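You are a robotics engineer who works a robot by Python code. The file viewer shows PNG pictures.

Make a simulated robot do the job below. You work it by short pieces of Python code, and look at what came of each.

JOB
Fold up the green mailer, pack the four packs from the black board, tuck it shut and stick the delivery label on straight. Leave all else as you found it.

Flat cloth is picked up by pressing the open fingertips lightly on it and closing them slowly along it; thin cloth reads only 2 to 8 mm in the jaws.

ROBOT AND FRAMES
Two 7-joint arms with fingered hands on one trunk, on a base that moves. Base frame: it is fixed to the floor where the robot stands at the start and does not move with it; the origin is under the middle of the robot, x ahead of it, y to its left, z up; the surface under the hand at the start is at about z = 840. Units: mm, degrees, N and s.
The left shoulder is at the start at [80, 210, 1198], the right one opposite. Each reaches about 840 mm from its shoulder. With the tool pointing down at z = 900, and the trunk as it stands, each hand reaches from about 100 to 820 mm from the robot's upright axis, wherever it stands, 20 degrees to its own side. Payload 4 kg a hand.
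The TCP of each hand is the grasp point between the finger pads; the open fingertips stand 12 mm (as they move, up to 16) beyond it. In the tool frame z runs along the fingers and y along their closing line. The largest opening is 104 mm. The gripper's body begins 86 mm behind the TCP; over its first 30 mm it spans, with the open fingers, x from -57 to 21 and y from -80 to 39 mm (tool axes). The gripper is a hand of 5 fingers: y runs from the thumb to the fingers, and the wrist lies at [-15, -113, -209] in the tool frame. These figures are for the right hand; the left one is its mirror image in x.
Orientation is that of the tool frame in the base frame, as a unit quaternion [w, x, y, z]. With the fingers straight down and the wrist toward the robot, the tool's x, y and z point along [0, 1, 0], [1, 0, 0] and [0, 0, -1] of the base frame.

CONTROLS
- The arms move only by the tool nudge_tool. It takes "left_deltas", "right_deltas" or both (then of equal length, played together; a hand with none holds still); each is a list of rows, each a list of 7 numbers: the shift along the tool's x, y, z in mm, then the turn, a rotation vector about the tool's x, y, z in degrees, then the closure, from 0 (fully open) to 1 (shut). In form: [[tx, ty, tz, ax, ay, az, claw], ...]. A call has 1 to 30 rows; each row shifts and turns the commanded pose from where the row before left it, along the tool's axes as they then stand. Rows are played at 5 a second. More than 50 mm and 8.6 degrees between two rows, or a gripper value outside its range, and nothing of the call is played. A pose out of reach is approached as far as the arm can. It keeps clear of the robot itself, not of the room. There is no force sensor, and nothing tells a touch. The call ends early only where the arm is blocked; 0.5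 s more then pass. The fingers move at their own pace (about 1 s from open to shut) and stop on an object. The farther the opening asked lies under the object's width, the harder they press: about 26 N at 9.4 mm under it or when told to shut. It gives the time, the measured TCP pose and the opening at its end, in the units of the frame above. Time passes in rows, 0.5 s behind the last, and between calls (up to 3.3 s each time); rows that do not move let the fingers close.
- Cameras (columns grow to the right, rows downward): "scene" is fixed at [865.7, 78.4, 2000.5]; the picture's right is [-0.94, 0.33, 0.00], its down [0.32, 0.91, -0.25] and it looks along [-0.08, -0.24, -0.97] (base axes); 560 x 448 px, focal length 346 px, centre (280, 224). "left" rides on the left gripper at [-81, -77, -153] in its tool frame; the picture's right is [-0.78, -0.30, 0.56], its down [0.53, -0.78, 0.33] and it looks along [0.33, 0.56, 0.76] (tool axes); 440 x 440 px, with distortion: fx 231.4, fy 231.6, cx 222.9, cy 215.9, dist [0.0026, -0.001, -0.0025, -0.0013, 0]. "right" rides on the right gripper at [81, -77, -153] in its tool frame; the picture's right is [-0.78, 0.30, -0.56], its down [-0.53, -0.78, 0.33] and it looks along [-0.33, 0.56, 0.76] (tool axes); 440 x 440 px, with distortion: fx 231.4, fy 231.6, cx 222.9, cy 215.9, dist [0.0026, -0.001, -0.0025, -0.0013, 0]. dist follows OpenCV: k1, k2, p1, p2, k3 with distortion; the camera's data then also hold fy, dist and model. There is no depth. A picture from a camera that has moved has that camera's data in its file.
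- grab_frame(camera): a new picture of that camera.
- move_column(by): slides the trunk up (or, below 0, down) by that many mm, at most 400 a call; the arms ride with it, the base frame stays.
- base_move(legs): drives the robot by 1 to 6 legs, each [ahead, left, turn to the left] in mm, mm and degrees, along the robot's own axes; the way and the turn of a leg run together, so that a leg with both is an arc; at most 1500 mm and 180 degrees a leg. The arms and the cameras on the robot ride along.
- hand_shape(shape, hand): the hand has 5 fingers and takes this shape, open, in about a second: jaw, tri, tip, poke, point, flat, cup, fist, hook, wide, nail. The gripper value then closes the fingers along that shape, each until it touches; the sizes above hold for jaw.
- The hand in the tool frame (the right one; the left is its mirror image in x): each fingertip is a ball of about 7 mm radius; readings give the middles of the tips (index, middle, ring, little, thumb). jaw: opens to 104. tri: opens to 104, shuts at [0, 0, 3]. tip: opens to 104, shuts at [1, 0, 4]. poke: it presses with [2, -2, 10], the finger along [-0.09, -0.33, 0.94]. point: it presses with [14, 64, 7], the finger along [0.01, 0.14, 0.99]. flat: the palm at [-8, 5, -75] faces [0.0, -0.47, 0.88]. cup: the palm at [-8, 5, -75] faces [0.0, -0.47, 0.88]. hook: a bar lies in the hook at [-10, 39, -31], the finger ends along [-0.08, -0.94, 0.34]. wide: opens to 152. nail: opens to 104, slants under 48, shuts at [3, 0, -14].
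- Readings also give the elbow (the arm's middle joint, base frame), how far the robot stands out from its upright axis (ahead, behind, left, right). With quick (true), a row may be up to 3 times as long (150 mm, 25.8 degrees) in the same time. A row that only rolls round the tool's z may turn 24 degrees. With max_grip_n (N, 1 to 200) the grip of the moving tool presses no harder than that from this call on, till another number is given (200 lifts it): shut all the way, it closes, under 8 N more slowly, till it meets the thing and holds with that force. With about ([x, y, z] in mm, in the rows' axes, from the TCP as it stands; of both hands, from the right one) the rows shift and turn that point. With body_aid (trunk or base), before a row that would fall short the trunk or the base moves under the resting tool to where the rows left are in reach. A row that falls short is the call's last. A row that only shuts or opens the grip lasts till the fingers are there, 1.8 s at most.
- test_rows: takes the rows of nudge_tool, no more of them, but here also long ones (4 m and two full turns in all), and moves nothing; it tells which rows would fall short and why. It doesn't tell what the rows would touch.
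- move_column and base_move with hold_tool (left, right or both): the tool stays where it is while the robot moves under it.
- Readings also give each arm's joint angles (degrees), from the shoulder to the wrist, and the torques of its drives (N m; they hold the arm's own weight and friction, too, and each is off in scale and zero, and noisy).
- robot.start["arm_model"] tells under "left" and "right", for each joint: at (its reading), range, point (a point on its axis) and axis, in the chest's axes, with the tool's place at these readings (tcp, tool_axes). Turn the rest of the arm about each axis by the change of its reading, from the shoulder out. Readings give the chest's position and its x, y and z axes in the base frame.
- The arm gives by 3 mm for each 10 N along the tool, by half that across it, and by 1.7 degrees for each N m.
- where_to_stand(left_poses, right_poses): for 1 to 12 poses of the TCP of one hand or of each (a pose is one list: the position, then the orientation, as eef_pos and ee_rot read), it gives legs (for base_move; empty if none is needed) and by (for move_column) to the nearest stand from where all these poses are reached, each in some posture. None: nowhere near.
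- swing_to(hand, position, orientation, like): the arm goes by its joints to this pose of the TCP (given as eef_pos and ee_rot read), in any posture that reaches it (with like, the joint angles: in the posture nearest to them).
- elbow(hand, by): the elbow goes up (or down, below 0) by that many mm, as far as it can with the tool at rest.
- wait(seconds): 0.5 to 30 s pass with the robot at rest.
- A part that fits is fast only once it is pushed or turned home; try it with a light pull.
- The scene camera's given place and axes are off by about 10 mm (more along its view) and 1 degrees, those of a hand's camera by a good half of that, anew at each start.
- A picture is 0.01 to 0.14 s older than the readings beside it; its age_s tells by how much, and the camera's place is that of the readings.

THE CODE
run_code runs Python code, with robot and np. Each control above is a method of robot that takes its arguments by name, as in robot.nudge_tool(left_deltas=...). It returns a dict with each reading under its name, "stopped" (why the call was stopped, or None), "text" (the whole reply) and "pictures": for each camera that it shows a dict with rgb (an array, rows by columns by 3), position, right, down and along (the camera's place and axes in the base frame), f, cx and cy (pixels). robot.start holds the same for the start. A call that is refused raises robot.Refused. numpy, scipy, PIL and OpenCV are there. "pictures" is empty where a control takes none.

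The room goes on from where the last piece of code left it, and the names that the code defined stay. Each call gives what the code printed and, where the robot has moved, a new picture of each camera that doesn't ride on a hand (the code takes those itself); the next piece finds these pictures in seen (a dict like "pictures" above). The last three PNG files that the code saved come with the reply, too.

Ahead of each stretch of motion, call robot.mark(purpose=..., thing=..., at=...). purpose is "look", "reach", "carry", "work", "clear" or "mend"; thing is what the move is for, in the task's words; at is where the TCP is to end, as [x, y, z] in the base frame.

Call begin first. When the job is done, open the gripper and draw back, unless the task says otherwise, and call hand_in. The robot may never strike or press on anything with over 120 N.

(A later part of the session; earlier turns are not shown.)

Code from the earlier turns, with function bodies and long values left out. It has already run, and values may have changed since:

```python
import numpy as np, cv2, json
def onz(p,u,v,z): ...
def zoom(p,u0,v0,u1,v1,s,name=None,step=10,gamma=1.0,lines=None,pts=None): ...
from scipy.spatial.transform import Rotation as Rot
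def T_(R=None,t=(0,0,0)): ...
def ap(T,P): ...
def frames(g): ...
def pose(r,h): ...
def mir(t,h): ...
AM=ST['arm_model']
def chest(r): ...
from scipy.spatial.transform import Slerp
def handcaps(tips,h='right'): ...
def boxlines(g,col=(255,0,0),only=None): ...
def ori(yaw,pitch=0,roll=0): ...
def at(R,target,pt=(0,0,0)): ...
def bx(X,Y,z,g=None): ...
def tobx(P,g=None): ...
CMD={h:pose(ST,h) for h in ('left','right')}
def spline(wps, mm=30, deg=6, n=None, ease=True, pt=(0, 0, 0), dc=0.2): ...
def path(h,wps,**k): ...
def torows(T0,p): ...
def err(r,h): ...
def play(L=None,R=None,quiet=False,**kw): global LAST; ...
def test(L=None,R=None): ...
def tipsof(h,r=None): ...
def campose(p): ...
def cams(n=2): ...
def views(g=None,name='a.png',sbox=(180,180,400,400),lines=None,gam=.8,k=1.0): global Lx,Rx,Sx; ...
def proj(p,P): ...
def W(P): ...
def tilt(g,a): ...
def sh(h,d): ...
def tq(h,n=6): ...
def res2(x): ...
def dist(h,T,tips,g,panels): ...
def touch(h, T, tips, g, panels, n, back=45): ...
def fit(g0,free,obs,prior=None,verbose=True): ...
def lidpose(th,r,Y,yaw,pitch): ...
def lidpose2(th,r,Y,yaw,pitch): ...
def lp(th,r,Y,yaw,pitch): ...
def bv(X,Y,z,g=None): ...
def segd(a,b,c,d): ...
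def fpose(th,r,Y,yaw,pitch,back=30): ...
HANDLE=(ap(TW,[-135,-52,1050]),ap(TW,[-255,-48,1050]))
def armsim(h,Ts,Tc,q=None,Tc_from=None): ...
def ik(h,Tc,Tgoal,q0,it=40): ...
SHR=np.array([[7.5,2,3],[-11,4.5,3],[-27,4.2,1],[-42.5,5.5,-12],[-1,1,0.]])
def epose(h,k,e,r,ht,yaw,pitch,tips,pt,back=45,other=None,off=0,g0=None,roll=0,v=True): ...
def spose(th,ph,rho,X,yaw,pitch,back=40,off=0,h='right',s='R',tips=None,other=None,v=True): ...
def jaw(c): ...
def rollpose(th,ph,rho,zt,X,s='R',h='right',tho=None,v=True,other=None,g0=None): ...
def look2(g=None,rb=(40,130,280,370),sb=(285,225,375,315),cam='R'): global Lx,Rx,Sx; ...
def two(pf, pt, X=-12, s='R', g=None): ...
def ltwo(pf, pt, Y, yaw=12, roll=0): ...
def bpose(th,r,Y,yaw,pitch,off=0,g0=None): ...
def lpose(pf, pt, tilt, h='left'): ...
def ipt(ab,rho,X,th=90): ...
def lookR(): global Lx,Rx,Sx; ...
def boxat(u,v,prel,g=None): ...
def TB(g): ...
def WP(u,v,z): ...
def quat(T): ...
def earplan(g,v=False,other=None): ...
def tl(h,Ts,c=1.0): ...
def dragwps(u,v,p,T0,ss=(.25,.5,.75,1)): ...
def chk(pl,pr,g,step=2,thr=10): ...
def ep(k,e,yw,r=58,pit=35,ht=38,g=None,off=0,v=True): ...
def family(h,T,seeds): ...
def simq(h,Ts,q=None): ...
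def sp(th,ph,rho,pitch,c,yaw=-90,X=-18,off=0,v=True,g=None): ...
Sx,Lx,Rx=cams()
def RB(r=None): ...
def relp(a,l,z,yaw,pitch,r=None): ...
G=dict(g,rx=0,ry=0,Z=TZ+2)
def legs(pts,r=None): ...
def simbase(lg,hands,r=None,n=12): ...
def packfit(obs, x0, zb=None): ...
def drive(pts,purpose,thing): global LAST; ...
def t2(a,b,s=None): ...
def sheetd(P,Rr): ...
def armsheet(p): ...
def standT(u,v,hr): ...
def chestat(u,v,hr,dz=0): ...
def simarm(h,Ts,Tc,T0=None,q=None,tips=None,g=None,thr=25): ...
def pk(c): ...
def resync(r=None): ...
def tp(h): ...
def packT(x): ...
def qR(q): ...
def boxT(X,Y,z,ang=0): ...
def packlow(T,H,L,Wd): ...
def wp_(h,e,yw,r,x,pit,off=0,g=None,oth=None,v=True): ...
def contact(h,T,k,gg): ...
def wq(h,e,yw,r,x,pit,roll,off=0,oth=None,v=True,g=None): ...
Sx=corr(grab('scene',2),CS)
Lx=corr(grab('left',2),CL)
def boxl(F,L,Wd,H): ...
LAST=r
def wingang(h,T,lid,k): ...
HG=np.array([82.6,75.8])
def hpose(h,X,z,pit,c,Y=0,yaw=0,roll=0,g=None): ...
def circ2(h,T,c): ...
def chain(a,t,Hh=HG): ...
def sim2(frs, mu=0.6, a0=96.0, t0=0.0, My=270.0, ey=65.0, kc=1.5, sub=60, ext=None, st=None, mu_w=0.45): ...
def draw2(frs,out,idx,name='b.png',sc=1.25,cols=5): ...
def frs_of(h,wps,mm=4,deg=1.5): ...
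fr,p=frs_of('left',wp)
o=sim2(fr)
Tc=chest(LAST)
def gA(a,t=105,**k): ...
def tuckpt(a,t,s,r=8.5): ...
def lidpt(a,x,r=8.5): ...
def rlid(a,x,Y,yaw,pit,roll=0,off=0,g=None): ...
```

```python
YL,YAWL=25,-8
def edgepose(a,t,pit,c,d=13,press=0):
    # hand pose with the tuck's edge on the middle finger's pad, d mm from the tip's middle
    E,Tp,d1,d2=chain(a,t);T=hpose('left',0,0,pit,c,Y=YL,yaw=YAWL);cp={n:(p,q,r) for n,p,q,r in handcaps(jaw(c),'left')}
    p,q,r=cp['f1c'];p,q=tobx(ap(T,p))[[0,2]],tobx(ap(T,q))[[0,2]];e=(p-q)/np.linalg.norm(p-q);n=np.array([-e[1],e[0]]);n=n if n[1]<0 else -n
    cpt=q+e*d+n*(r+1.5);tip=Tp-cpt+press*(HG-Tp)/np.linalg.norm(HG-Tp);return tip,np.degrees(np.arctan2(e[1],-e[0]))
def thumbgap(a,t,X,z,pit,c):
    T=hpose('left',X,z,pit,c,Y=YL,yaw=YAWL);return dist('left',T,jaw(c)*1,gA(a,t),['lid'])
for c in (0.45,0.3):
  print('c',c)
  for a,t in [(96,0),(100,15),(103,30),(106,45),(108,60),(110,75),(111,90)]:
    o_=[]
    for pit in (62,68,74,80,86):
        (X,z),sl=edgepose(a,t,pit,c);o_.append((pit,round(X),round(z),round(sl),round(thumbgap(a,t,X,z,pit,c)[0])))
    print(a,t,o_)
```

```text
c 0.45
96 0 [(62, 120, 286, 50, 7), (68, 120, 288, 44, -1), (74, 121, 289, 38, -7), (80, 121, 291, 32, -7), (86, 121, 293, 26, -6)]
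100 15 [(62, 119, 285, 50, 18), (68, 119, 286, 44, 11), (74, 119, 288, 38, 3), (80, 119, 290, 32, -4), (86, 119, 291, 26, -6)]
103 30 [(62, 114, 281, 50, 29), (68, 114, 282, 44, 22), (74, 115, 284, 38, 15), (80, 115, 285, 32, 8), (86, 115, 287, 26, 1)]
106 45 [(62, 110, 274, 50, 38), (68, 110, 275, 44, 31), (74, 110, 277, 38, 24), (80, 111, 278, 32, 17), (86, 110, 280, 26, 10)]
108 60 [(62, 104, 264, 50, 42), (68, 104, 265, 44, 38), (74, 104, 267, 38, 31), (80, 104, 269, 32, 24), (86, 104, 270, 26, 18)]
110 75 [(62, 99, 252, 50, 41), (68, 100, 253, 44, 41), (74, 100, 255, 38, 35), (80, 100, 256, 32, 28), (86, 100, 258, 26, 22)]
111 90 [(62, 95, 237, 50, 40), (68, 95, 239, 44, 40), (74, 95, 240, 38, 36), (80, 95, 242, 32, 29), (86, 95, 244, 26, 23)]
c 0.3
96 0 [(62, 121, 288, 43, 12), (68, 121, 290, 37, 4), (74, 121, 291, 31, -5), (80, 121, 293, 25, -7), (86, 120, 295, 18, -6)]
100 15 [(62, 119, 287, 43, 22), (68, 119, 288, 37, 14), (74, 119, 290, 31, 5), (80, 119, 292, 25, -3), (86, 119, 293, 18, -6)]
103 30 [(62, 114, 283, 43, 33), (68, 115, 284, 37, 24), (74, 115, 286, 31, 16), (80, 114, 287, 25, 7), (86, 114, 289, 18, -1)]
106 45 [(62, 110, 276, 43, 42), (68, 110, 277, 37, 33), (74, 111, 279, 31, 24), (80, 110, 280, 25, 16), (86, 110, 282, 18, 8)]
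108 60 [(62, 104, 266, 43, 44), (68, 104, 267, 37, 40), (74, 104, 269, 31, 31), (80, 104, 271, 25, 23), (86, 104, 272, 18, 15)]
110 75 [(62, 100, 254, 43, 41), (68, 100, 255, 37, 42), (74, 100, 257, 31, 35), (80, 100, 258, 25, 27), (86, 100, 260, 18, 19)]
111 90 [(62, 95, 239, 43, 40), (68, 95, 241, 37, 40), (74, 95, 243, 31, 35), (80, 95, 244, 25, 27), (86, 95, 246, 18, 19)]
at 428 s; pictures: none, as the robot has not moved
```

```python
def foldwps(c=0.3,d=14,pm=83,dz=0,dX=0):
    w=[]
    for a,t,pit,pr_ in [(96,0,70,-7),(96,0,70,1),(99,15,77,2),(102,30,pm,3),(105,45,pm,3),(107,60,pm,3),(108,75,pm-2,3)]:
        (X,z),sl=edgepose(a,t,pit,c,d,pr_);w.append((X+dX,z+dz,pit))
    for a,t,s,pit in [(107,90,49,76),(103,102,49,70)]:
        X,z=tuckpt(a,t,s,8.5-2.5);w.append((X+dX,z+dz,pit))
    return w
cF=0.3
print(np.round(foldwps()))
for mu in (0.3,0.45,0.7,1.1):
  for dX,dz in ((0,0),(-5,0),(5,0),(0,4)):
    wp=[(hpose('left',*w,cF,Y=YL,yaw=YAWL),cF) for w in foldwps(dX=dX,dz=dz)]
    fr,p=frs_of('left',wp,mm=3);o=sim2(fr,mu=mu,sub=30)
    print(mu,dX,dz,[tuple(np.round(o[i][:2]).astype(int).tolist()) for i in np.linspace(0,len(fr)-1,7).astype(int)],[(x[0],x[2],float(x[3]),float(x[4])) for x in o[-1][4]],np.round([min(x[5][0] for x in o),max(x[5][0] for x in o)],1))
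```

```text
[[122. 297.  70.]
 [121. 289.  70.]
 [116. 289.  77.]
 [111. 285.  83.]
 [107. 278.  83.]
 [101. 268.  83.]
 [ 94. 255.  81.]
 [ 83. 243.  76.]
 [ 68. 233.  70.]]
0.3 0 0 [(97, 0), (98, 14), (102, 36), (106, 61), (107, 77), (103, 86), (99, 101)] [('f0c', 39, 3.4, 0.1), ('f1c', 37, 3.5, 0.02), ('f2c', 37, 0.3, 0.3)] [-0.9  0.8]
0.3 -5 0 [(97, 0), (98, 16), (101, 36), (105, 61), (105, 77), (101, 86), (96, 100)] [('f0c', 38, 3.4, 0.1), ('f1c', 36, 3.6, 0.02), ('f2c', 36, 0.4, 0.19)] [-1.3  1.4]
0.3 5 0 [(99, 0), (100, 15), (104, 35), (108, 61), (109, 78), (106, 87), (101, 102)] [('f0c', 41, 3.3, 0.11), ('f1c', 39, 3.3, 0.03), ('f2c', 39, 0.1, 0.3)] [-1.5  0.6]
0.3 0 4 [(97, 0), (98, 8), (102, 29), (107, 57), (108, 75), (103, 81), (97, 94)] [('f0c', 37, 3.7, 0.2), ('f1c', 34, 3.5, 0.14), ('f2c', 35, 0.4, 0.1)] [-0.5  0.8]
0.45 0 0 [(97, 0), (101, 19), (104, 37), (108, 62), (109, 79), (106, 90), (101, 102)] [('f0c', 47, 2.9, 0.22), ('f1c', 44, 3.0, -0.01)] [-0.7  0.7]
0.45 -5 0 [(97, 0), (102, 25), (104, 39), (107, 63), (108, 80), (105, 91), (100, 102)] [('f0c', 49, 2.8, 0.23), ('f1c', 47, 2.9, 0.02)] [-2.2  0.9]
0.45 5 0 [(99, 0), (104, 21), (106, 37), (110, 63), (111, 80), (109, 91), (104, 103)] [('f0c', 49, 2.8, 0.24), ('f1c', 47, 2.8, 0.01)] [-1.   0.6]
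0.45 0 4 [(97, 0), (98, 8), (102, 29), (107, 57), (108, 75), (106, 85), (102, 97)] [('f0c', 48, 3.0, 0.29), ('f1c', 46, 2.7, 0.1)] [-1.2  0.7]
0.7 0 0 [(97, 0), (102, 21), (104, 38), (108, 62), (109, 79), (107, 91), (102, 102)] [('f0c', 49, 2.8, 0.3), ('f1c', 47, 2.8, -0.05)] [-1.   1.2]
0.7 -5 0 [(97, 0), (100, 14), (104, 40), (108, 64), (109, 80), (106, 92), (101, 102)] [('f0c', 52, 2.6, 0.22), ('f1c', 49, 2.7, 0.06)] [-3.4  6.4]
0.7 5 0 [(99, 0), (104, 22), (107, 38), (111, 63), (112, 80), (110, 92), (105, 103)] [('f0c', 52, 2.7, 0.23), ('f1c', 50, 2.6, 0.06)] [-1.7  0.9]
0.7 0 4 [(97, 0), (98, 8), (102, 29), (107, 57), (108, 75), (106, 86), (102, 98)] [('f0c', 50, 2.9, 0.4), ('f1c', 47, 2.6, -0.0)] [-0.3  0.7]
1.1 0 0 [(97, 0), (102, 21), (104, 38), (108, 62), (109, 79), (107, 91), (102, 102)] [('f0c', 49, 2.8, 0.25), ('f1c', 47, 2.8, -0.0)] [-1.7  1.2]
1.1 -5 0 [(97, 0), (100, 15), (105, 40), (108, 64), (109, 81), (106, 92), (102, 102)] [('f0c', 52, 2.6, 0.09), ('f1c', 50, 2.7, 0.2)] [-6.1  0.8]
1.1 5 0 [(99, 0), (104, 22), (107, 38), (111, 63), (112, 80), (110, 92), (105, 103)] [('f0c', 52, 2.7, 0.12), ('f1c', 50, 2.6, 0.17)] [-1.8  0.6]
1.1 0 4 [(97, 0), (98, 8), (102, 29), (107, 57), (108, 75), (106, 86), (102, 98)] [('f0c', 50, 2.9, 0.27), ('f1c', 48, 2.6, 0.14)] [-0.3  0.7]
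at 428 s; pictures: none, as the robot has not moved
```

```python
RY,RP=42,4
oR=ori(G['psi']+RY,RP,0)
RW=at(oR,bx(55,-172,140),SHR[0])      # right hand waits beside the right wing
wr=[sh('right',bv(-3,-3,40)),at(ori(G['psi']+12,4,0),bx(-28,-75,112),SHR[0]),at(ori(G['psi']+30,6,0),bx(-15,-150,122),SHR[0]),RW]
pr=path('right',wr,mm=26,deg=6)
HL0=hpose('left',98,304,70,cF,Y=YL,yaw=YAWL)
Rl=CMD['left'][:3,:3]
def mixR(Ra,Rb,s): return Slerp([0,1],Rot.from_matrix([Ra,Rb]))(s).as_matrix()
wl=[(sh('left',bv(-22,14,4)),1.0),(T_(mixR(Rl,HL0[:3,:3],.15),bx(-18,74,150)),1.0),(T_(mixR(Rl,HL0[:3,:3],.6),bx(-5,50,220)),0.65),(T_(mixR(Rl,HL0[:3,:3],.92),bx(42,28,258)),cF),(HL0,cF)]
pl=[(CMD['left'],1.0)]*2+path('left',wl,mm=22,deg=6)
g=gA(96,0,WL=95)
print(len(pl),len(pr));chk(pl,pr,g,step=1,thr=14)
print([round(c,2) for T,c in pl])
simarm('right',wr,Tc,tips=SHR,g=g);simarm('left',[w[0] for w in wl],Tc,g=g)
test(pl,pr)
```

```text
15 12
0 {'lid': ('f3c', 9.3), 'WL': ('palm', -14.0)} {} ('cam', 'cam', 40)
1 {'lid': ('f3c', 9.3), 'WL': ('palm', -14.0)} {} ('f0c', 'f0a', 39)
2 {'WL': ('f2a', -9.0)} {} ('f0c', 'f0a', 52)
3 {'WL': ('f3b', -8.0)} {} ('f0c', 'f0a', 82)
4 {'WL': ('f3c', -4.0)} {'WR': ('f3a', 12.4)} ('f0c', 'f0a', 113)
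5 {'WL': ('f3c', 13.6)} {} ('f0c', 'f0a', 139)
6 {} {} ('f0c', 'f0a', 161)
7 {} {} ('f0c', 'palm', 172)
8 {} {} ('f0c', 'palm', 170)
9 {} {} ('f0c', 'palm', 173)
10 {} {} ('f0c', 'palm', 175)
11 {} {} ('cam', 'cam', 161)
12 {} {} ('cam', 'cam', 137)
13 {'tuck': ('f1c', 13.7)} {} ('cam', 'cam', 121)
14 {'tuck': ('f1c', 8.1)} {} ('cam', 'cam', 114)
[1.0, 1.0, 1.0, 1.0, 1.0, 1.0, 0.9, 0.8, 0.7, 0.59, 0.48, 0.36, 0.3, 0.3, 0.3]
     r [46, 17, -39, 121, 21, -89, -6] e 0 elb [-110. -660.  906.] arm-sheet 153 {}
     r [53, 23, -32, 121, 32, -100, -13] e 0 elb [ -86. -680.  915.] arm-sheet 124 {'WR': ('f3a', 15.8)}
     r [60, 35, -24, 102, 54, -103, -38] e 0 elb [ -47. -717.  941.] arm-sheet 63 {'WR': ('f0a', 22.3)}
     r [52, 52, -25, 78, 60, -100, -48] e 0 elb [  25. -730.  998.] arm-sheet 37 {}
     l [-27, 11, -7, 101, 24, -29, -21] e 0 elb [-326. -248.  899.] arm-sheet 451 {'lid': ('f3c', 17.1), 'WL': ('f3a', -8.7)}
     l [-33, 3, -9, 110, -4, -25, 3] e 0 elb [-367. -247.  896.] arm-sheet 447 {'WL': ('f3c', 5.3)}
     l [-44, 14, -13, 105, -62, -39, 52] e 0 elb [-314. -262.  901.] arm-sheet 390 {}
     l [-48, 27, -14, 90, -81, -48, 68] e 0 elb [-252. -288.  921.] arm-sheet 334 {}
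     l [-47, 34, -13, 80, -85, -49, 75] e 0 elb [-223. -297.  936.] arm-sheet 317 {'lid': ('tc', 24.8), 'tuck': ('f1c', 8.1)}
TEST every row is in reach
left fingertips at the last pose, as now bent (base frame): [[776.0, -57.0, 1107.0], [774.0, -39.0, 1107.0], [769.0, -23.0, 1107.0], [759.0, -8.0, 1114.0], [771.0, -49.0, 1103.0]]
right fingertips at the last pose, as now bent (base frame): [[787.0, -239.0, 979.0], [800.0, -250.0, 981.0], [814.0, -258.0, 983.0], [827.0, -267.0, 997.0], [789.0, -248.0, 983.0]]
at 428 s; pictures: scene
```

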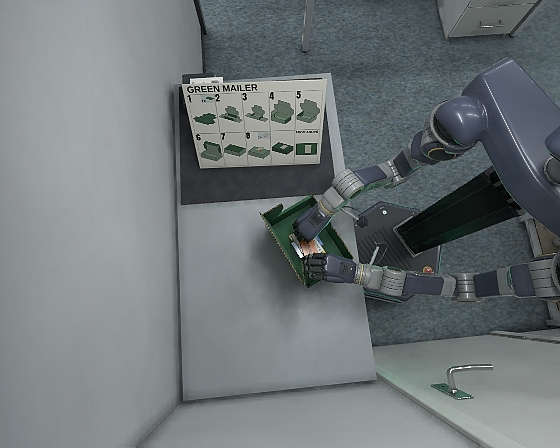

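```python
wl=[(sh('left',bv(-20,22,3)),1.0),(T_(mixR(Rl,HL0[:3,:3],.1),bx(-14,98,146)),1.0),(T_(mixR(Rl,HL0[:3,:3],.55),bx(-8,72,212)),0.7),(T_(mixR(Rl,HL0[:3,:3],.9),bx(40,34,256)),cF),(HL0,cF)]
pl=path('left',wl,mm=18,deg=5)
pr=[(CMD['right'],1.0)]*4+path('right',wr,mm=27,deg=6)
print(len(pl),len(pr));chk(pl,pr,g,step=1,thr=14)
print([round(c,2) for T,c in pl])
simarm('left',[w[0] for w in wl],Tc,g=g)
print(robot.test_rows(left_deltas=torows(CMD['left'],pl))['text'][:60])
```

```text
17 16
0 {'WL': ('f2a', -9.0)} {} ('cam', 'cam', 41)
1 {'WL': ('f2a', -8.7)} {} ('f0c', 'palm', 49)
2 {'WL': ('f2a', -8.2)} {} ('f0c', 'palm', 56)
3 {'WL': ('f2c', -2.0)} {} ('f0c', 'palm', 66)
4 {'WL': ('f2c', 10.9)} {} ('palm', 'cam', 66)
5 {'WL': ('f2c', 11.7)} {} ('palm', 'cam', 66)
6 {'WL': ('f2c', 11.8)} {} ('palm', 'cam', 67)
7 {'WL': ('f2c', 13.3)} {} ('palm', 'cam', 80)
8 {} {'WR': ('f3a', 12.8)} ('cam', 'cam', 88)
9 {} {} ('cam', 'cam', 94)
10 {} {} ('cam', 'cam', 107)
11 {} {} ('cam', 'cam', 117)
12 {} {} ('cam', 'cam', 115)
13 {} {} ('cam', 'cam', 117)
14 {} {} ('cam', 'cam', 122)
15 {'tuck': ('f1c', 12.0)} {} ('cam', 'cam', 120)
16 {'tuck': ('f1c', 8.1)} {} ('cam', 'cam', 114)
[1.0, 1.0, 1.0, 1.0, 1.0, 0.94, 0.87, 0.8, 0.73, 0.64, 0.55, 0.46, 0.37, 0.3, 0.3, 0.3, 0.3]
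     l [-26, 11, -7, 101, 27, -30, -24] e 0 elb [-329. -247.  899.] arm-sheet 455 {'lid': ('f3c', 15.0), 'Lg': ('tc', 23.0), 'Li': ('tc', 23.9), 'WL': ('f2a', -8.9)}
     l [-28, 1, -7, 112, 15, -27, -14] e 0 elb [-377. -248.  897.] arm-sheet 467 {'WL': ('f2c', -1.3)}
     l [-40, 9, -14, 110, -55, -35, 47] e 0 elb [-336. -252.  898.] arm-sheet 414 {}
     l [-45, 26, -16, 92, -79, -48, 67] e 0 elb [-255. -281.  919.] arm-sheet 342 {}
     l [-45, 34, -16, 80, -84, -50, 75] e 0 elb [-220. -293.  937.] arm-sheet 317 {'lid': ('tc', 24.8), 'tuck': ('f1c', 8.1)}
every row is in reach
left fingertips at the last pose, as n
at 428 s; pictures: scene
```

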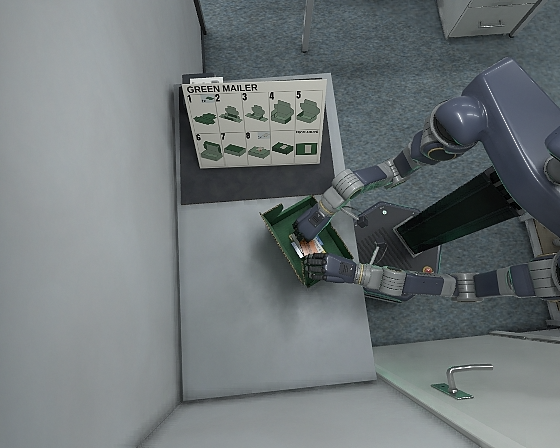

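```python
wr=[sh('right',bv(-4,-3,40)),at(ori(G['psi']+12,4,0),bx(-35,-75,114),SHR[0]),at(ori(G['psi']+30,6,0),bx(-20,-152,122),SHR[0]),RW]
pr=[(CMD['right'],1.0)]*4+path('right',wr,mm=27,deg=6)
robot.mark(purpose='reach',thing='tuck flap of the green mailer',at=HL0[:3,3].tolist())
play(pl,pr)
g=gA(96,0,WL=95)
views(g,sbox=(230,160,400,320))
```

```text
left tcp [771.5, -50.3, 1105.8] err [2.1 0.4 1.2] [0.2 0.1 0.3] gap 73.8 q [-47, 33, -14, 81, -85, -49, 74] elbW [-221. -295.  937.]
right tcp [788.5, -246.0, 983.6] err [-0.9  0.4  0.7] [ 0.1 -0.   0.2] gap 0.1 q [53, 52, -26, 79, 61, -101, -47] elbW [  23. -731. 1000.]
at 433 s; pictures: scene, a.png, s.png
```

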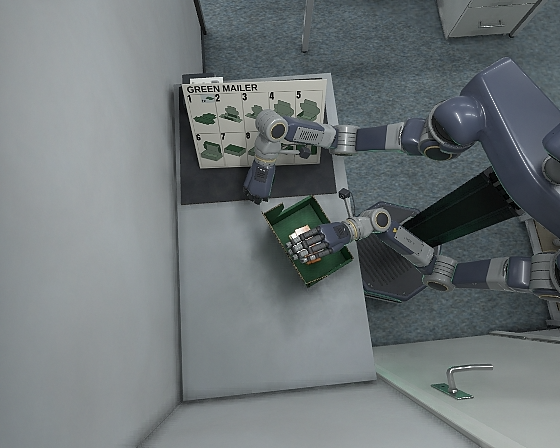

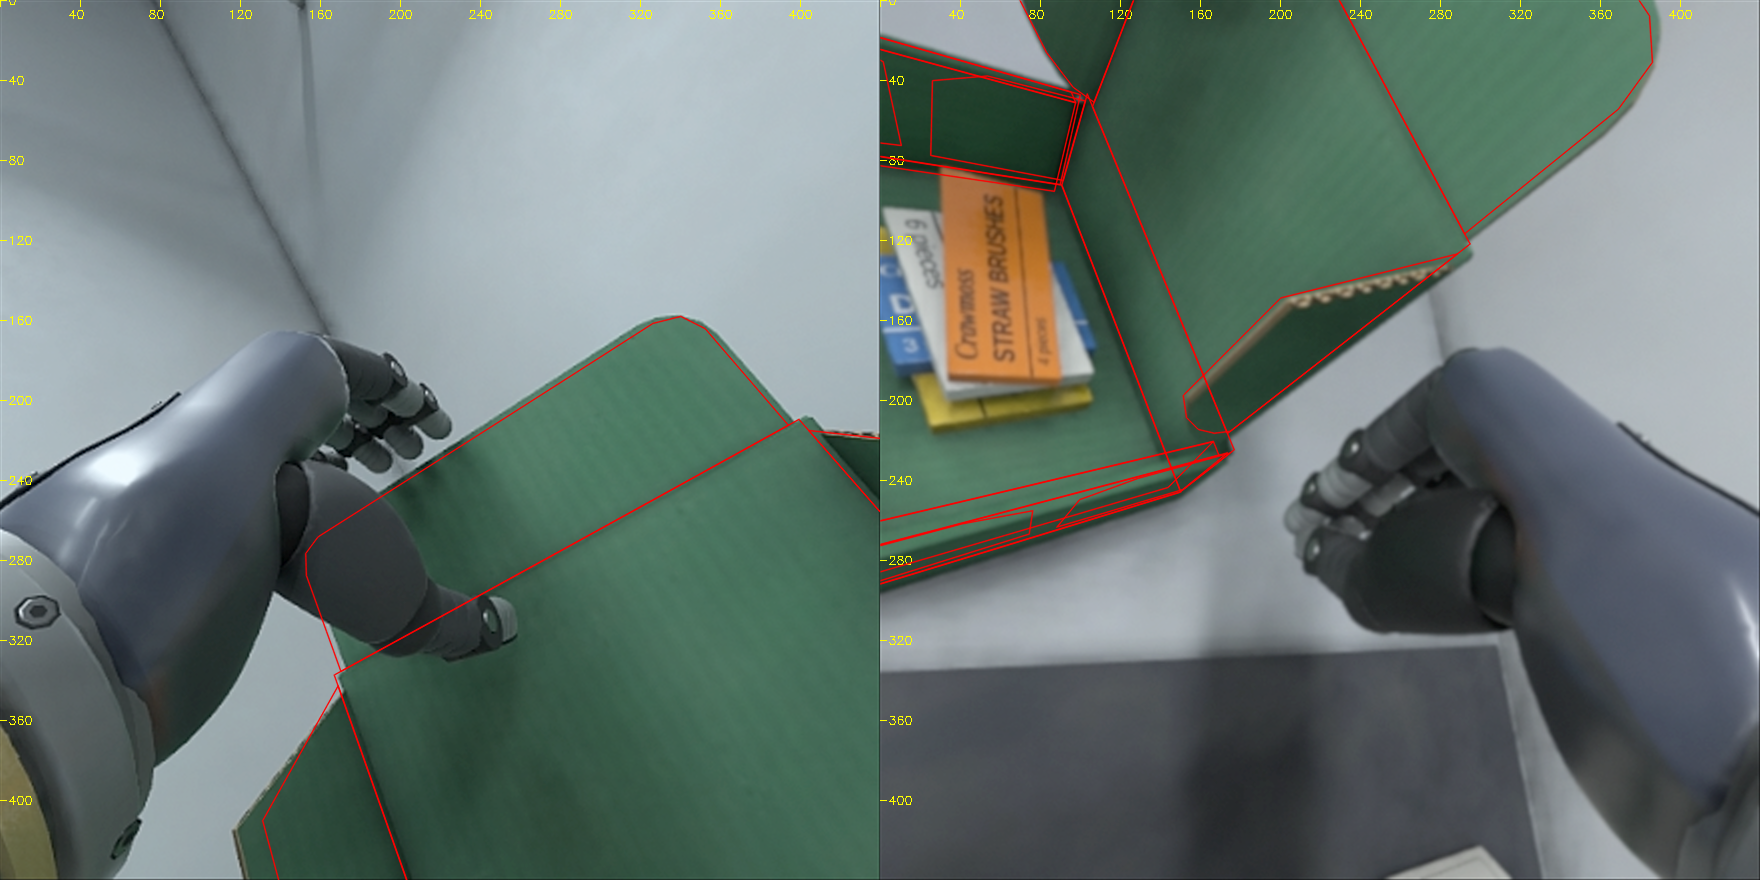

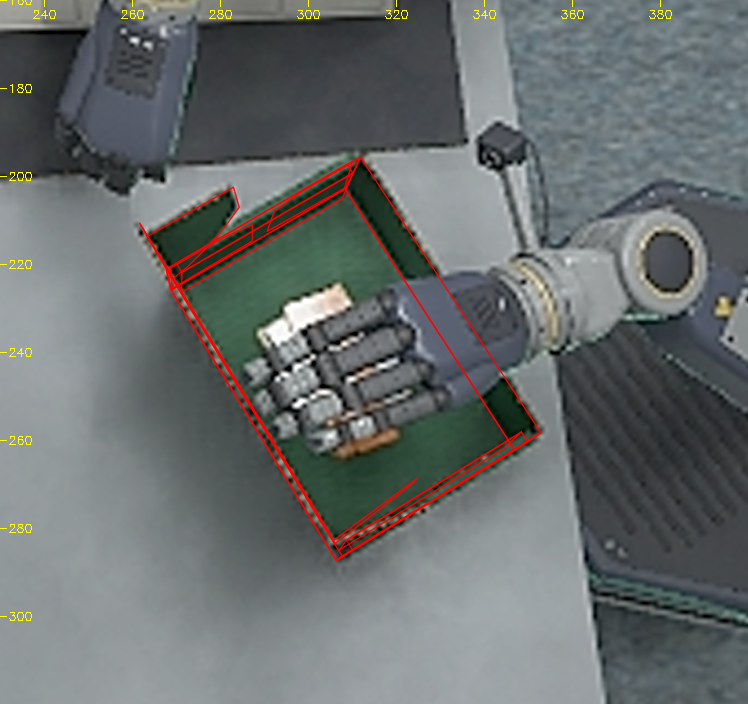

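```python
print(tobx(ap(pose(LAST,'left'),np.array(LAST['left_fingertips']))).round(1)); print(LAST['left_fingertips'])
g=fit(gA(96,0,WL=90,WR=85),['lid','WL','WR'],[(Lx,dict(w1L=(116.5,415),lfL=(169,339),lfR=(403,208.5))),(Rx,dict(lfR=(296,126),w1R=(203,150)))])
hl=[(np.array([ap(pose(LAST,'left'),a),ap(pose(LAST,'left'),b)]),(0,255,255)) for n,a,b,r in handcaps(tipsof('left'),'left') if n[0] in 'ft' and n!='fl']
zoom(Lx,120,140,300,350,4.5,'b.png',step=20,gamma=.8,lines=boxlines(g)+hl,pts=tp('left'))
zoom(Rx,40,0,320,280,3.4,'c.png',step=20,gamma=.7,lines=boxlines(g,only=['WL','WR','lid']))
```

```text
[[ 97.7   7.2 304.2]
 [100.8  24.2 305.5]
 [ 98.8  41.9 307. ]
 [ 88.6  58.8 312.9]
 [ 67.7  18.2 223. ]]
[[-6.9, 42.5, 4.3], [10.4, 43.9, 4.7], [27.7, 43.8, 0.1], [43.1, 45.0, -13.5], [-0.3, -44.5, 2.8]]
lid=-4.5(0.2) WL=82.9(1.0) WR=85.1(0.5) rms 1.81 {'lfR': [-4.3, 1.4]}
at 433 s; pictures: b.png, c.png
```

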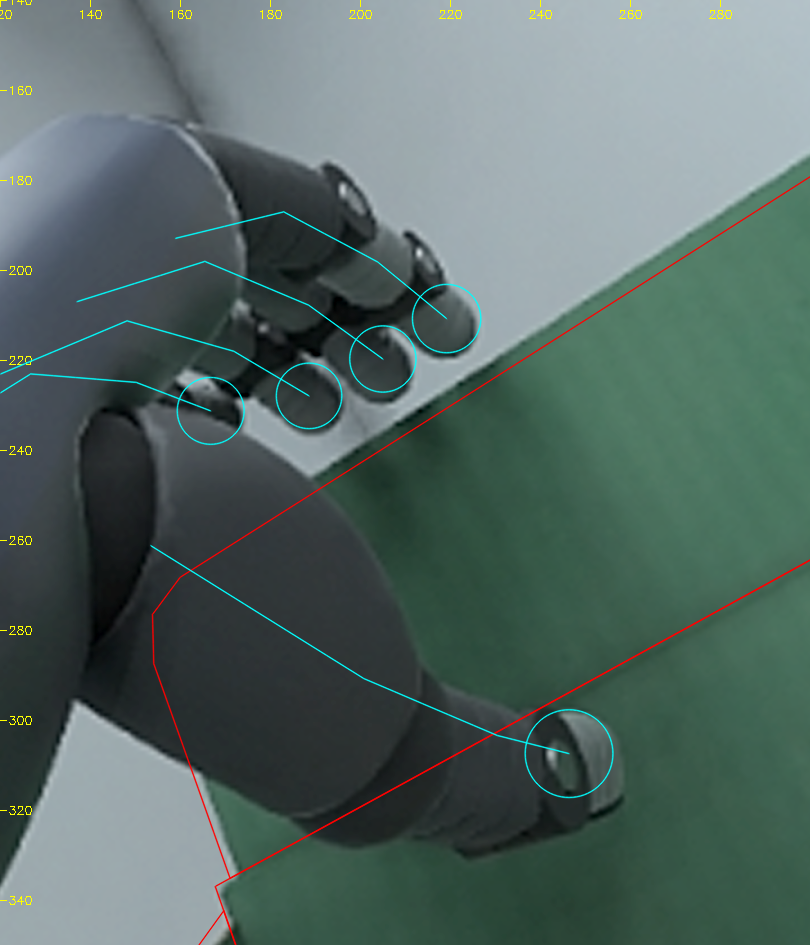

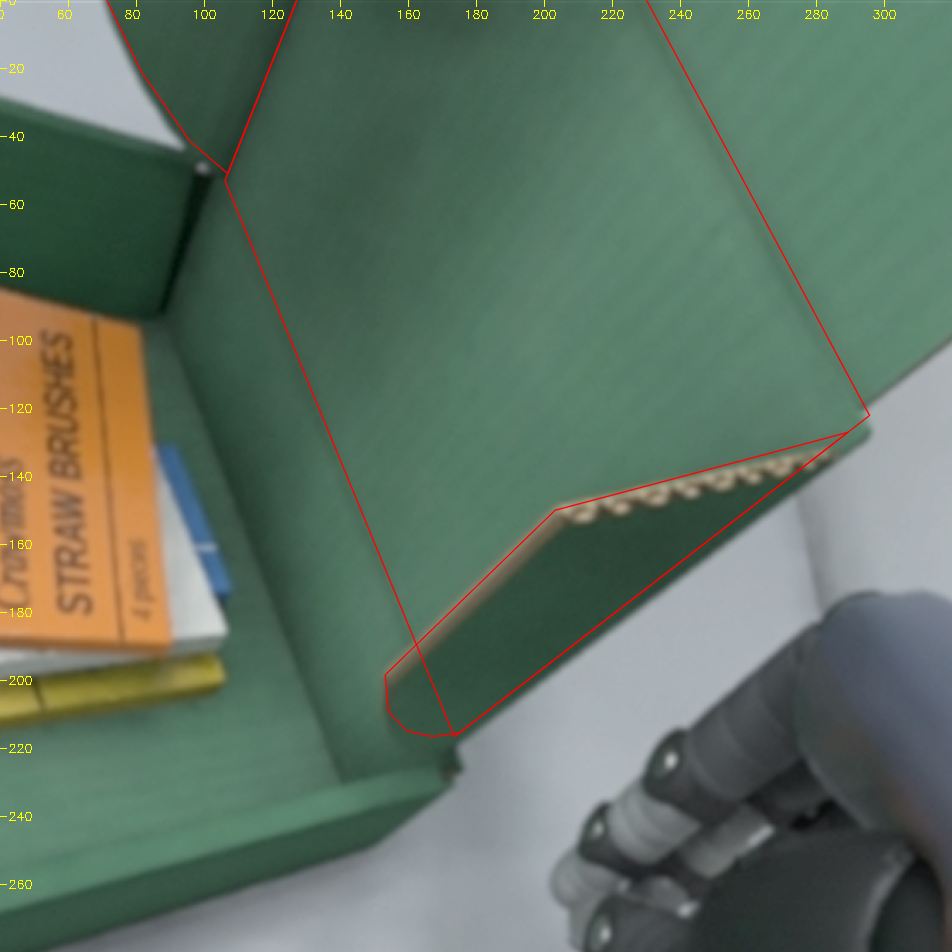

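```python
def onpl(p,u,v,T):
    a=onz(p,u,v,900.);o=p['position'];d=a-o;Ti=np.linalg.inv(T);o2=ap(Ti,o);d2=Ti[:3,:3]@d;return o2-d2*o2[2]/d2[2]
for lid in (-3,-4.5,-6):
    g=gA(92-lid,0);Ft=frames(g)['tuck']
    print(lid,[onpl(Lx,u,v,Ft)[:2].round(1).tolist() for u,v in [(190,246),(300,175.3),(280,276),(403,208.5)]],[onpl(Rx,u,v,Ft)[:2].round(1).tolist() for u,v in [(390,20),(296,126),(260,52)]])
zoom(Lx,260,130,440,290,5,'b.png',step=20,gamma=.8,lines=boxlines(gA(96.5,0),only=['tuck','lid']))
zoom(Rx,220,0,420,160,4.5,'c.png',step=20,gamma=.8,lines=boxlines(gA(96.5,0),only=['tuck','lid']))
```

```text
-3 [[62.8, 50.2], [63.0, -68.8], [-0.6, -10.4], [-0.7, -112.2]] [[60.8, -101.6], [0.2, -114.8], [2.2, -57.1]]
-4.5 [[64.8, 52.8], [65.0, -69.7], [-0.5, -9.9], [-0.6, -113.7]] [[61.5, -99.0], [-0.9, -113.3], [1.2, -54.0]]
-6 [[67.0, 55.4], [67.2, -70.6], [-0.3, -9.3], [-0.4, -115.3]] [[62.3, -96.3], [-1.9, -111.8], [0.2, -51.0]]
at 433 s; pictures: b.png, c.png
```

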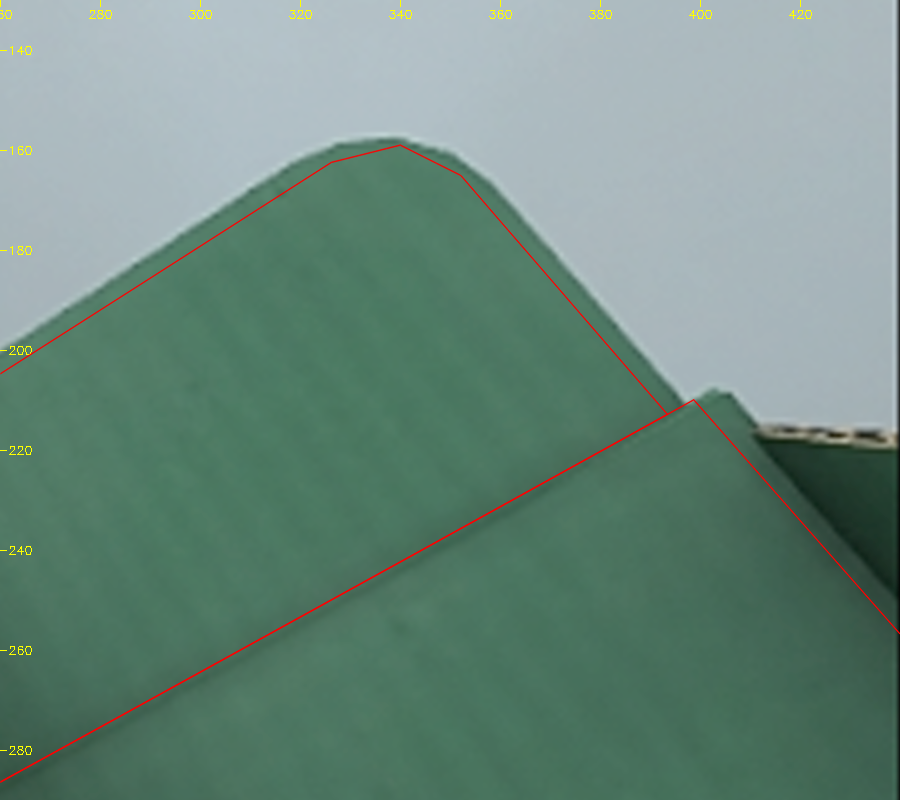

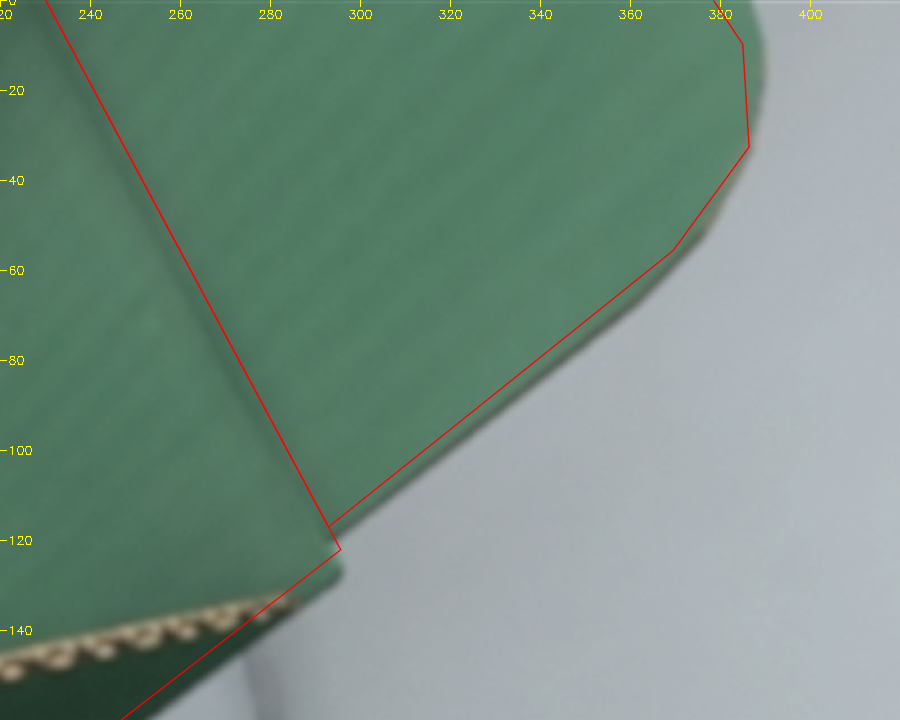

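```python
LT=63.;G['Lt']=63.
FW=foldwps(dX=-2,dz=0);FW[0]=(FW[0][0]-3,301,70)
FT=[hpose('left',*w,cF,Y=YL,yaw=YAWL) for w in FW]
ptm=mir(jaw(cF)[1],'left')
robot.mark(purpose='work',thing='tuck flap of the green mailer (fold it)',at=FT[-1][:3,3].tolist())
play(path('left',FT[:5],mm=7,deg=2.5,pt=ptm))
print(tobx(ap(pose(LAST,'left'),np.array(LAST['left_fingertips']))).round(1),np.round(FW[4]))
views(gA(105,45,WL=84,WR=85),sbox=(230,160,400,320))
```

```text
left tcp [786.0, -48.1, 1087.4] err [ 0.4  0.6 11.1] [ 0.2 -0.5  0.5] gap 72.2 q [-40, 33, -21, 67, -111, -52, 104] elbW [-216. -281.  939.]
[[102.8   8.6 297.9]
 [105.5  25.6 292.7]
 [103.4  43.2 295.7]
 [ 91.   58.1 296.7]
 [ 93.5  15.8 206.3]] [105. 279.  83.]
at 436 s; pictures: scene, a.png, s.png
```

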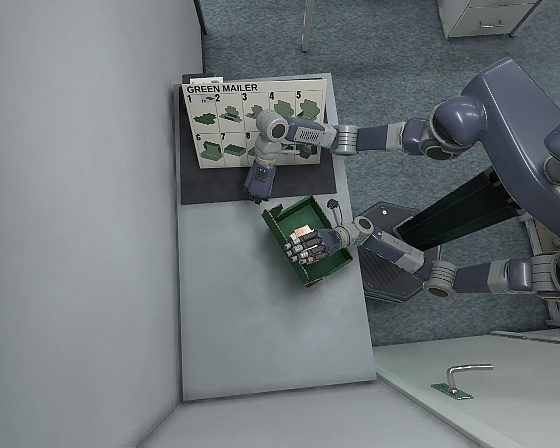

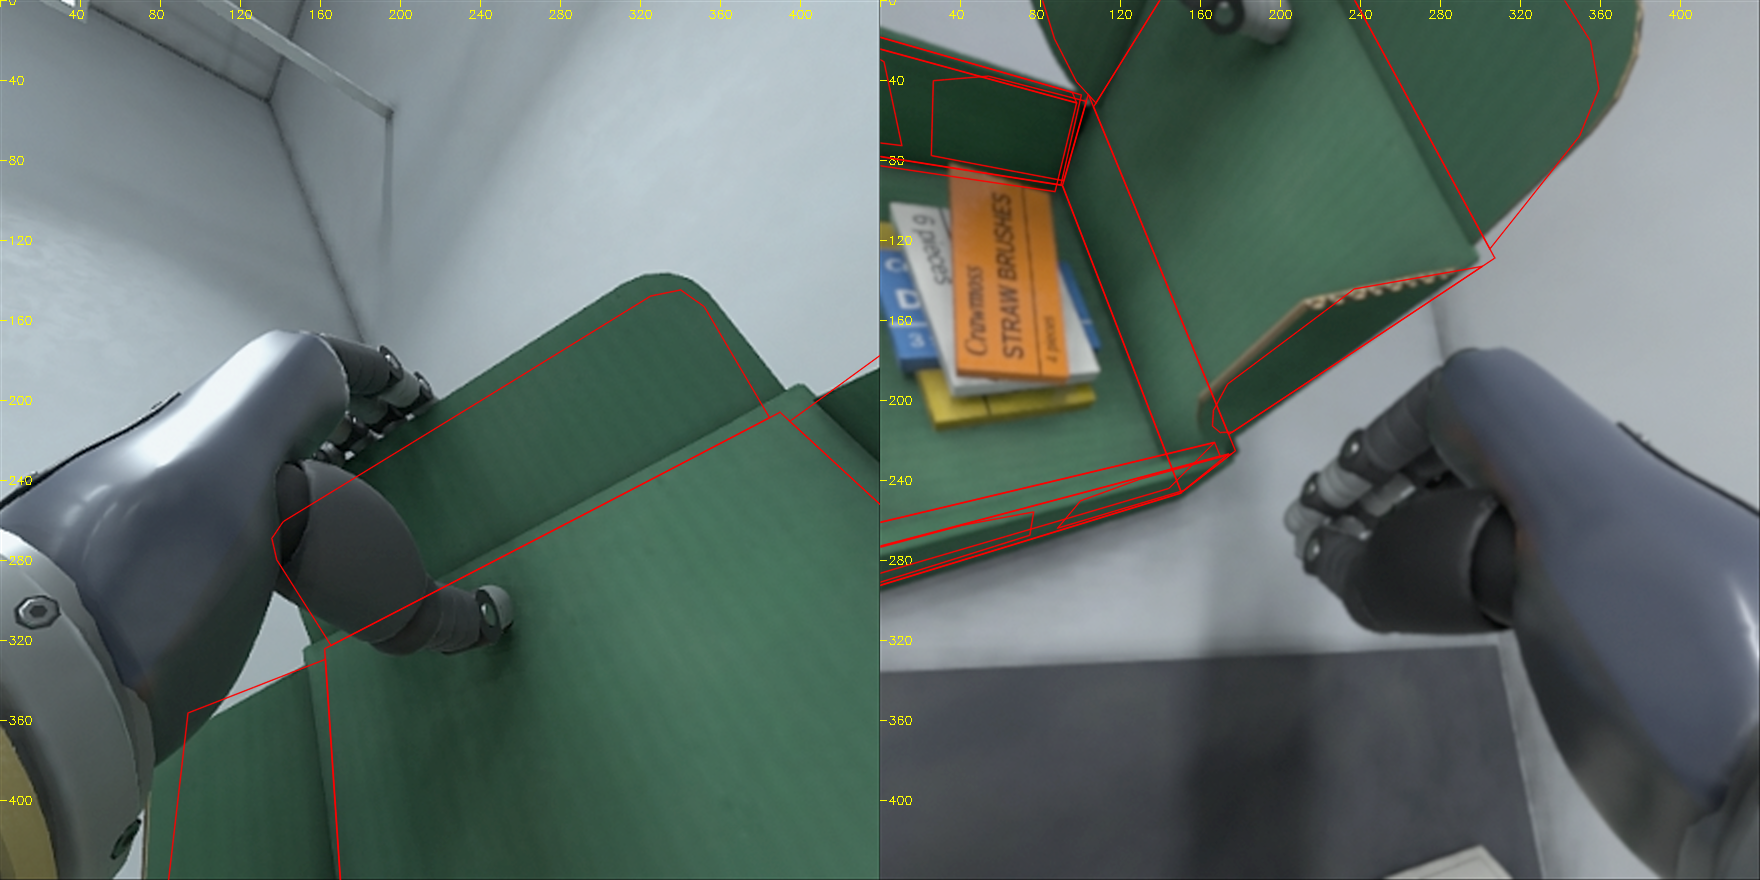

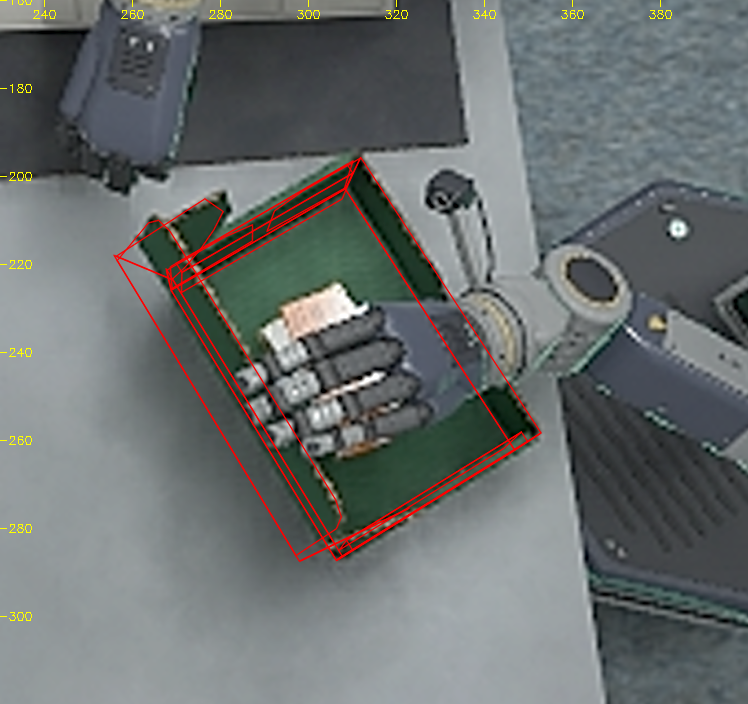

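```python
r=robot.grab_frame(camera='left');print([k for k in r]);print(r['text'][:1500])
print(LAST['left_joint torques'])
g=fit(gA(100,25,WL=84,WR=85),['lid','B','WR','X','Y'],[(Lx,dict(lfL=(152,324),lfR=(401,191))),(Rx,dict(lfR=(298.5,129),w1R=(213,149.5),lrR=(174,219)))],prior=dict(X=2,Y=2,B=3))
for t in (20,25,30,35):
    g['tuck']=t;Ft=frames(g)['tuck'];print(t,[onpl(Lx,u,v,Ft)[:2].round(1).tolist() for u,v in [(220,197.5),(300,148)]],[onpl(Rx,u,v,Ft)[:2].round(1).tolist() for u,v in [(380,10)]])
```

```text
['stopped', 'text', 'taken', 'pictures']
taken
[-0.84, 3.31, 1.19, -0.99, 1.15, 0.35, 0.01]
lid=-9.0(1.9) B=89.7(1.6) WR=87.2(0.7) X=696.1(1.8) Y=-86.4(0.7) rms 1.71 {'lfR': [-4.0, -0.4]}
20 [[66.2, 2.1], [65.4, -75.4]] [[61.3, -93.6]]
25 [[64.1, 0.9], [63.4, -74.3]] [[62.5, -96.4]]
30 [[62.7, -0.2], [62.0, -73.2]] [[64.2, -99.4]]
35 [[61.8, -1.3], [61.1, -72.2]] [[66.5, -102.5]]
at 436 s; pictures: none, as the robot has not moved
```

```python
TQ=[LAST['left_joint torques']]
play(path('left',FT[5:7],mm=6,deg=2.5,pt=ptm))
TQ.append(LAST['left_joint torques']);print(TQ)
print(tobx(ap(pose(LAST,'left'),np.array(LAST['left_fingertips']))).round(1),np.round(FW[6]))
views(gA(106,68,WL=84,WR=85),sbox=(230,160,400,320))
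```

```text
left tcp [772.1, -51.9, 1054.8] err [ 1.1 -0.4  1.3] [ 0.2 -0.2  0.1] gap 72.2 q [-42, 30, -21, 67, -111, -54, 105] elbW [-233. -278.  930.]
[[-0.84, 3.31, 1.19, -0.99, 1.15, 0.35, 0.01], [-0.83, 9.03, 1.31, 3.67, -0.2, 0.01, -0.07]]
[[ 89.9   7.  254.5]
 [ 91.8  24.5 257.6]
 [ 90.2  40.8 257.9]
 [ 80.7  58.5 261.1]
 [ 76.3  15.3 169.4]] [ 92. 256.  81.]
at 438 s; pictures: scene, a.png, s.png
```

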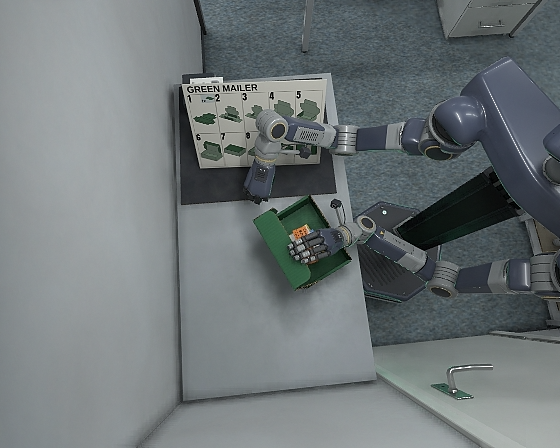

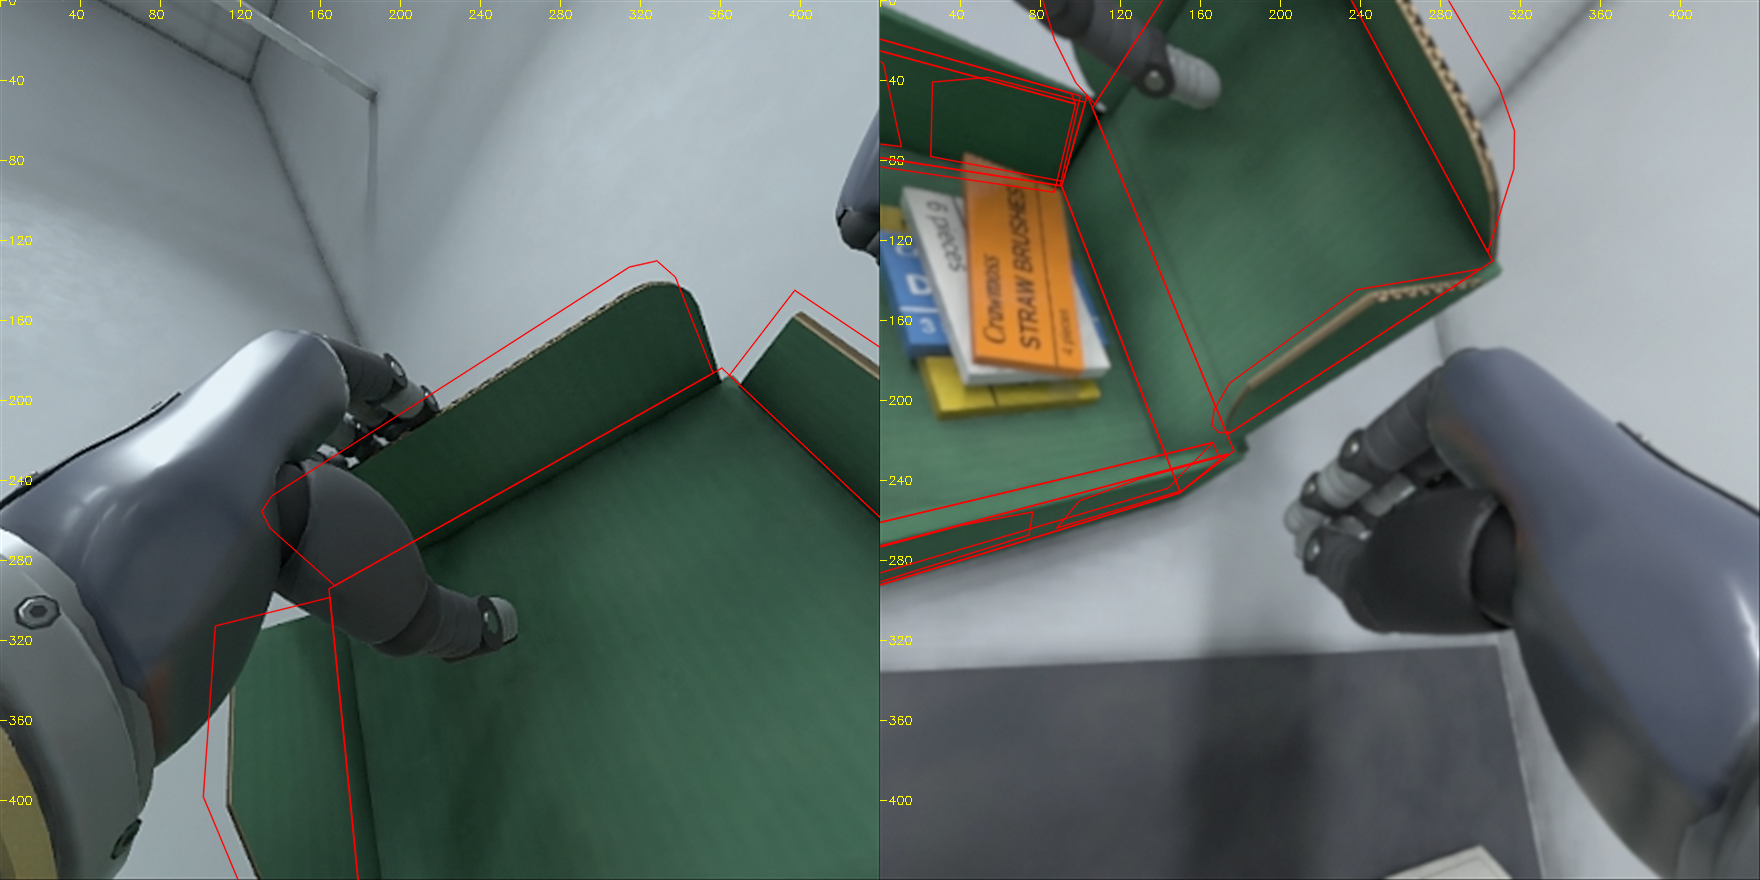

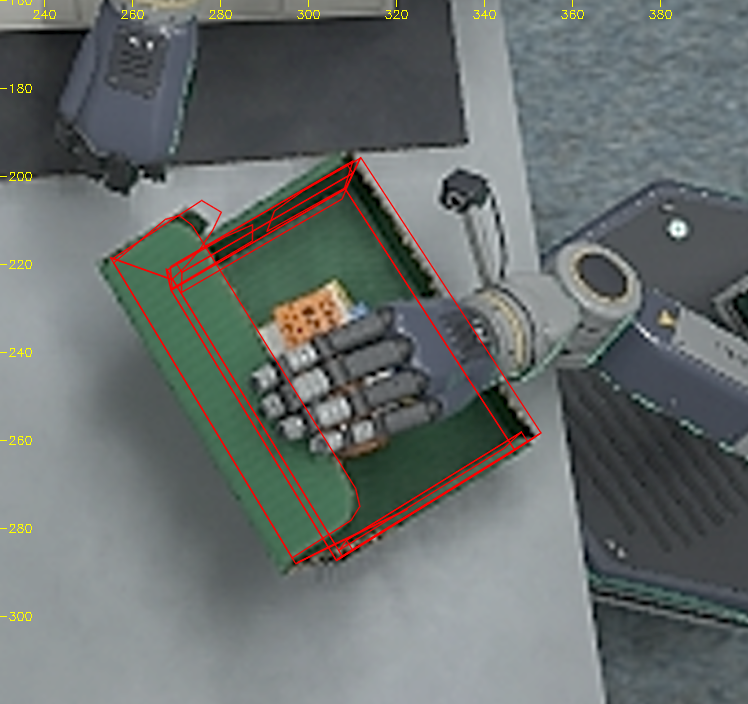

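```python
zoom(Sx,245,185,365,300,8,'b.png',step=10,gamma=.7)
zoom(Rx,0,0,330,310,3,'c.png',step=20,gamma=.7)
zoom(Lx,100,120,440,440,3,'d.png',step=20,gamma=.7)
```

```text
at 438 s; pictures: b.png, c.png, d.png
```

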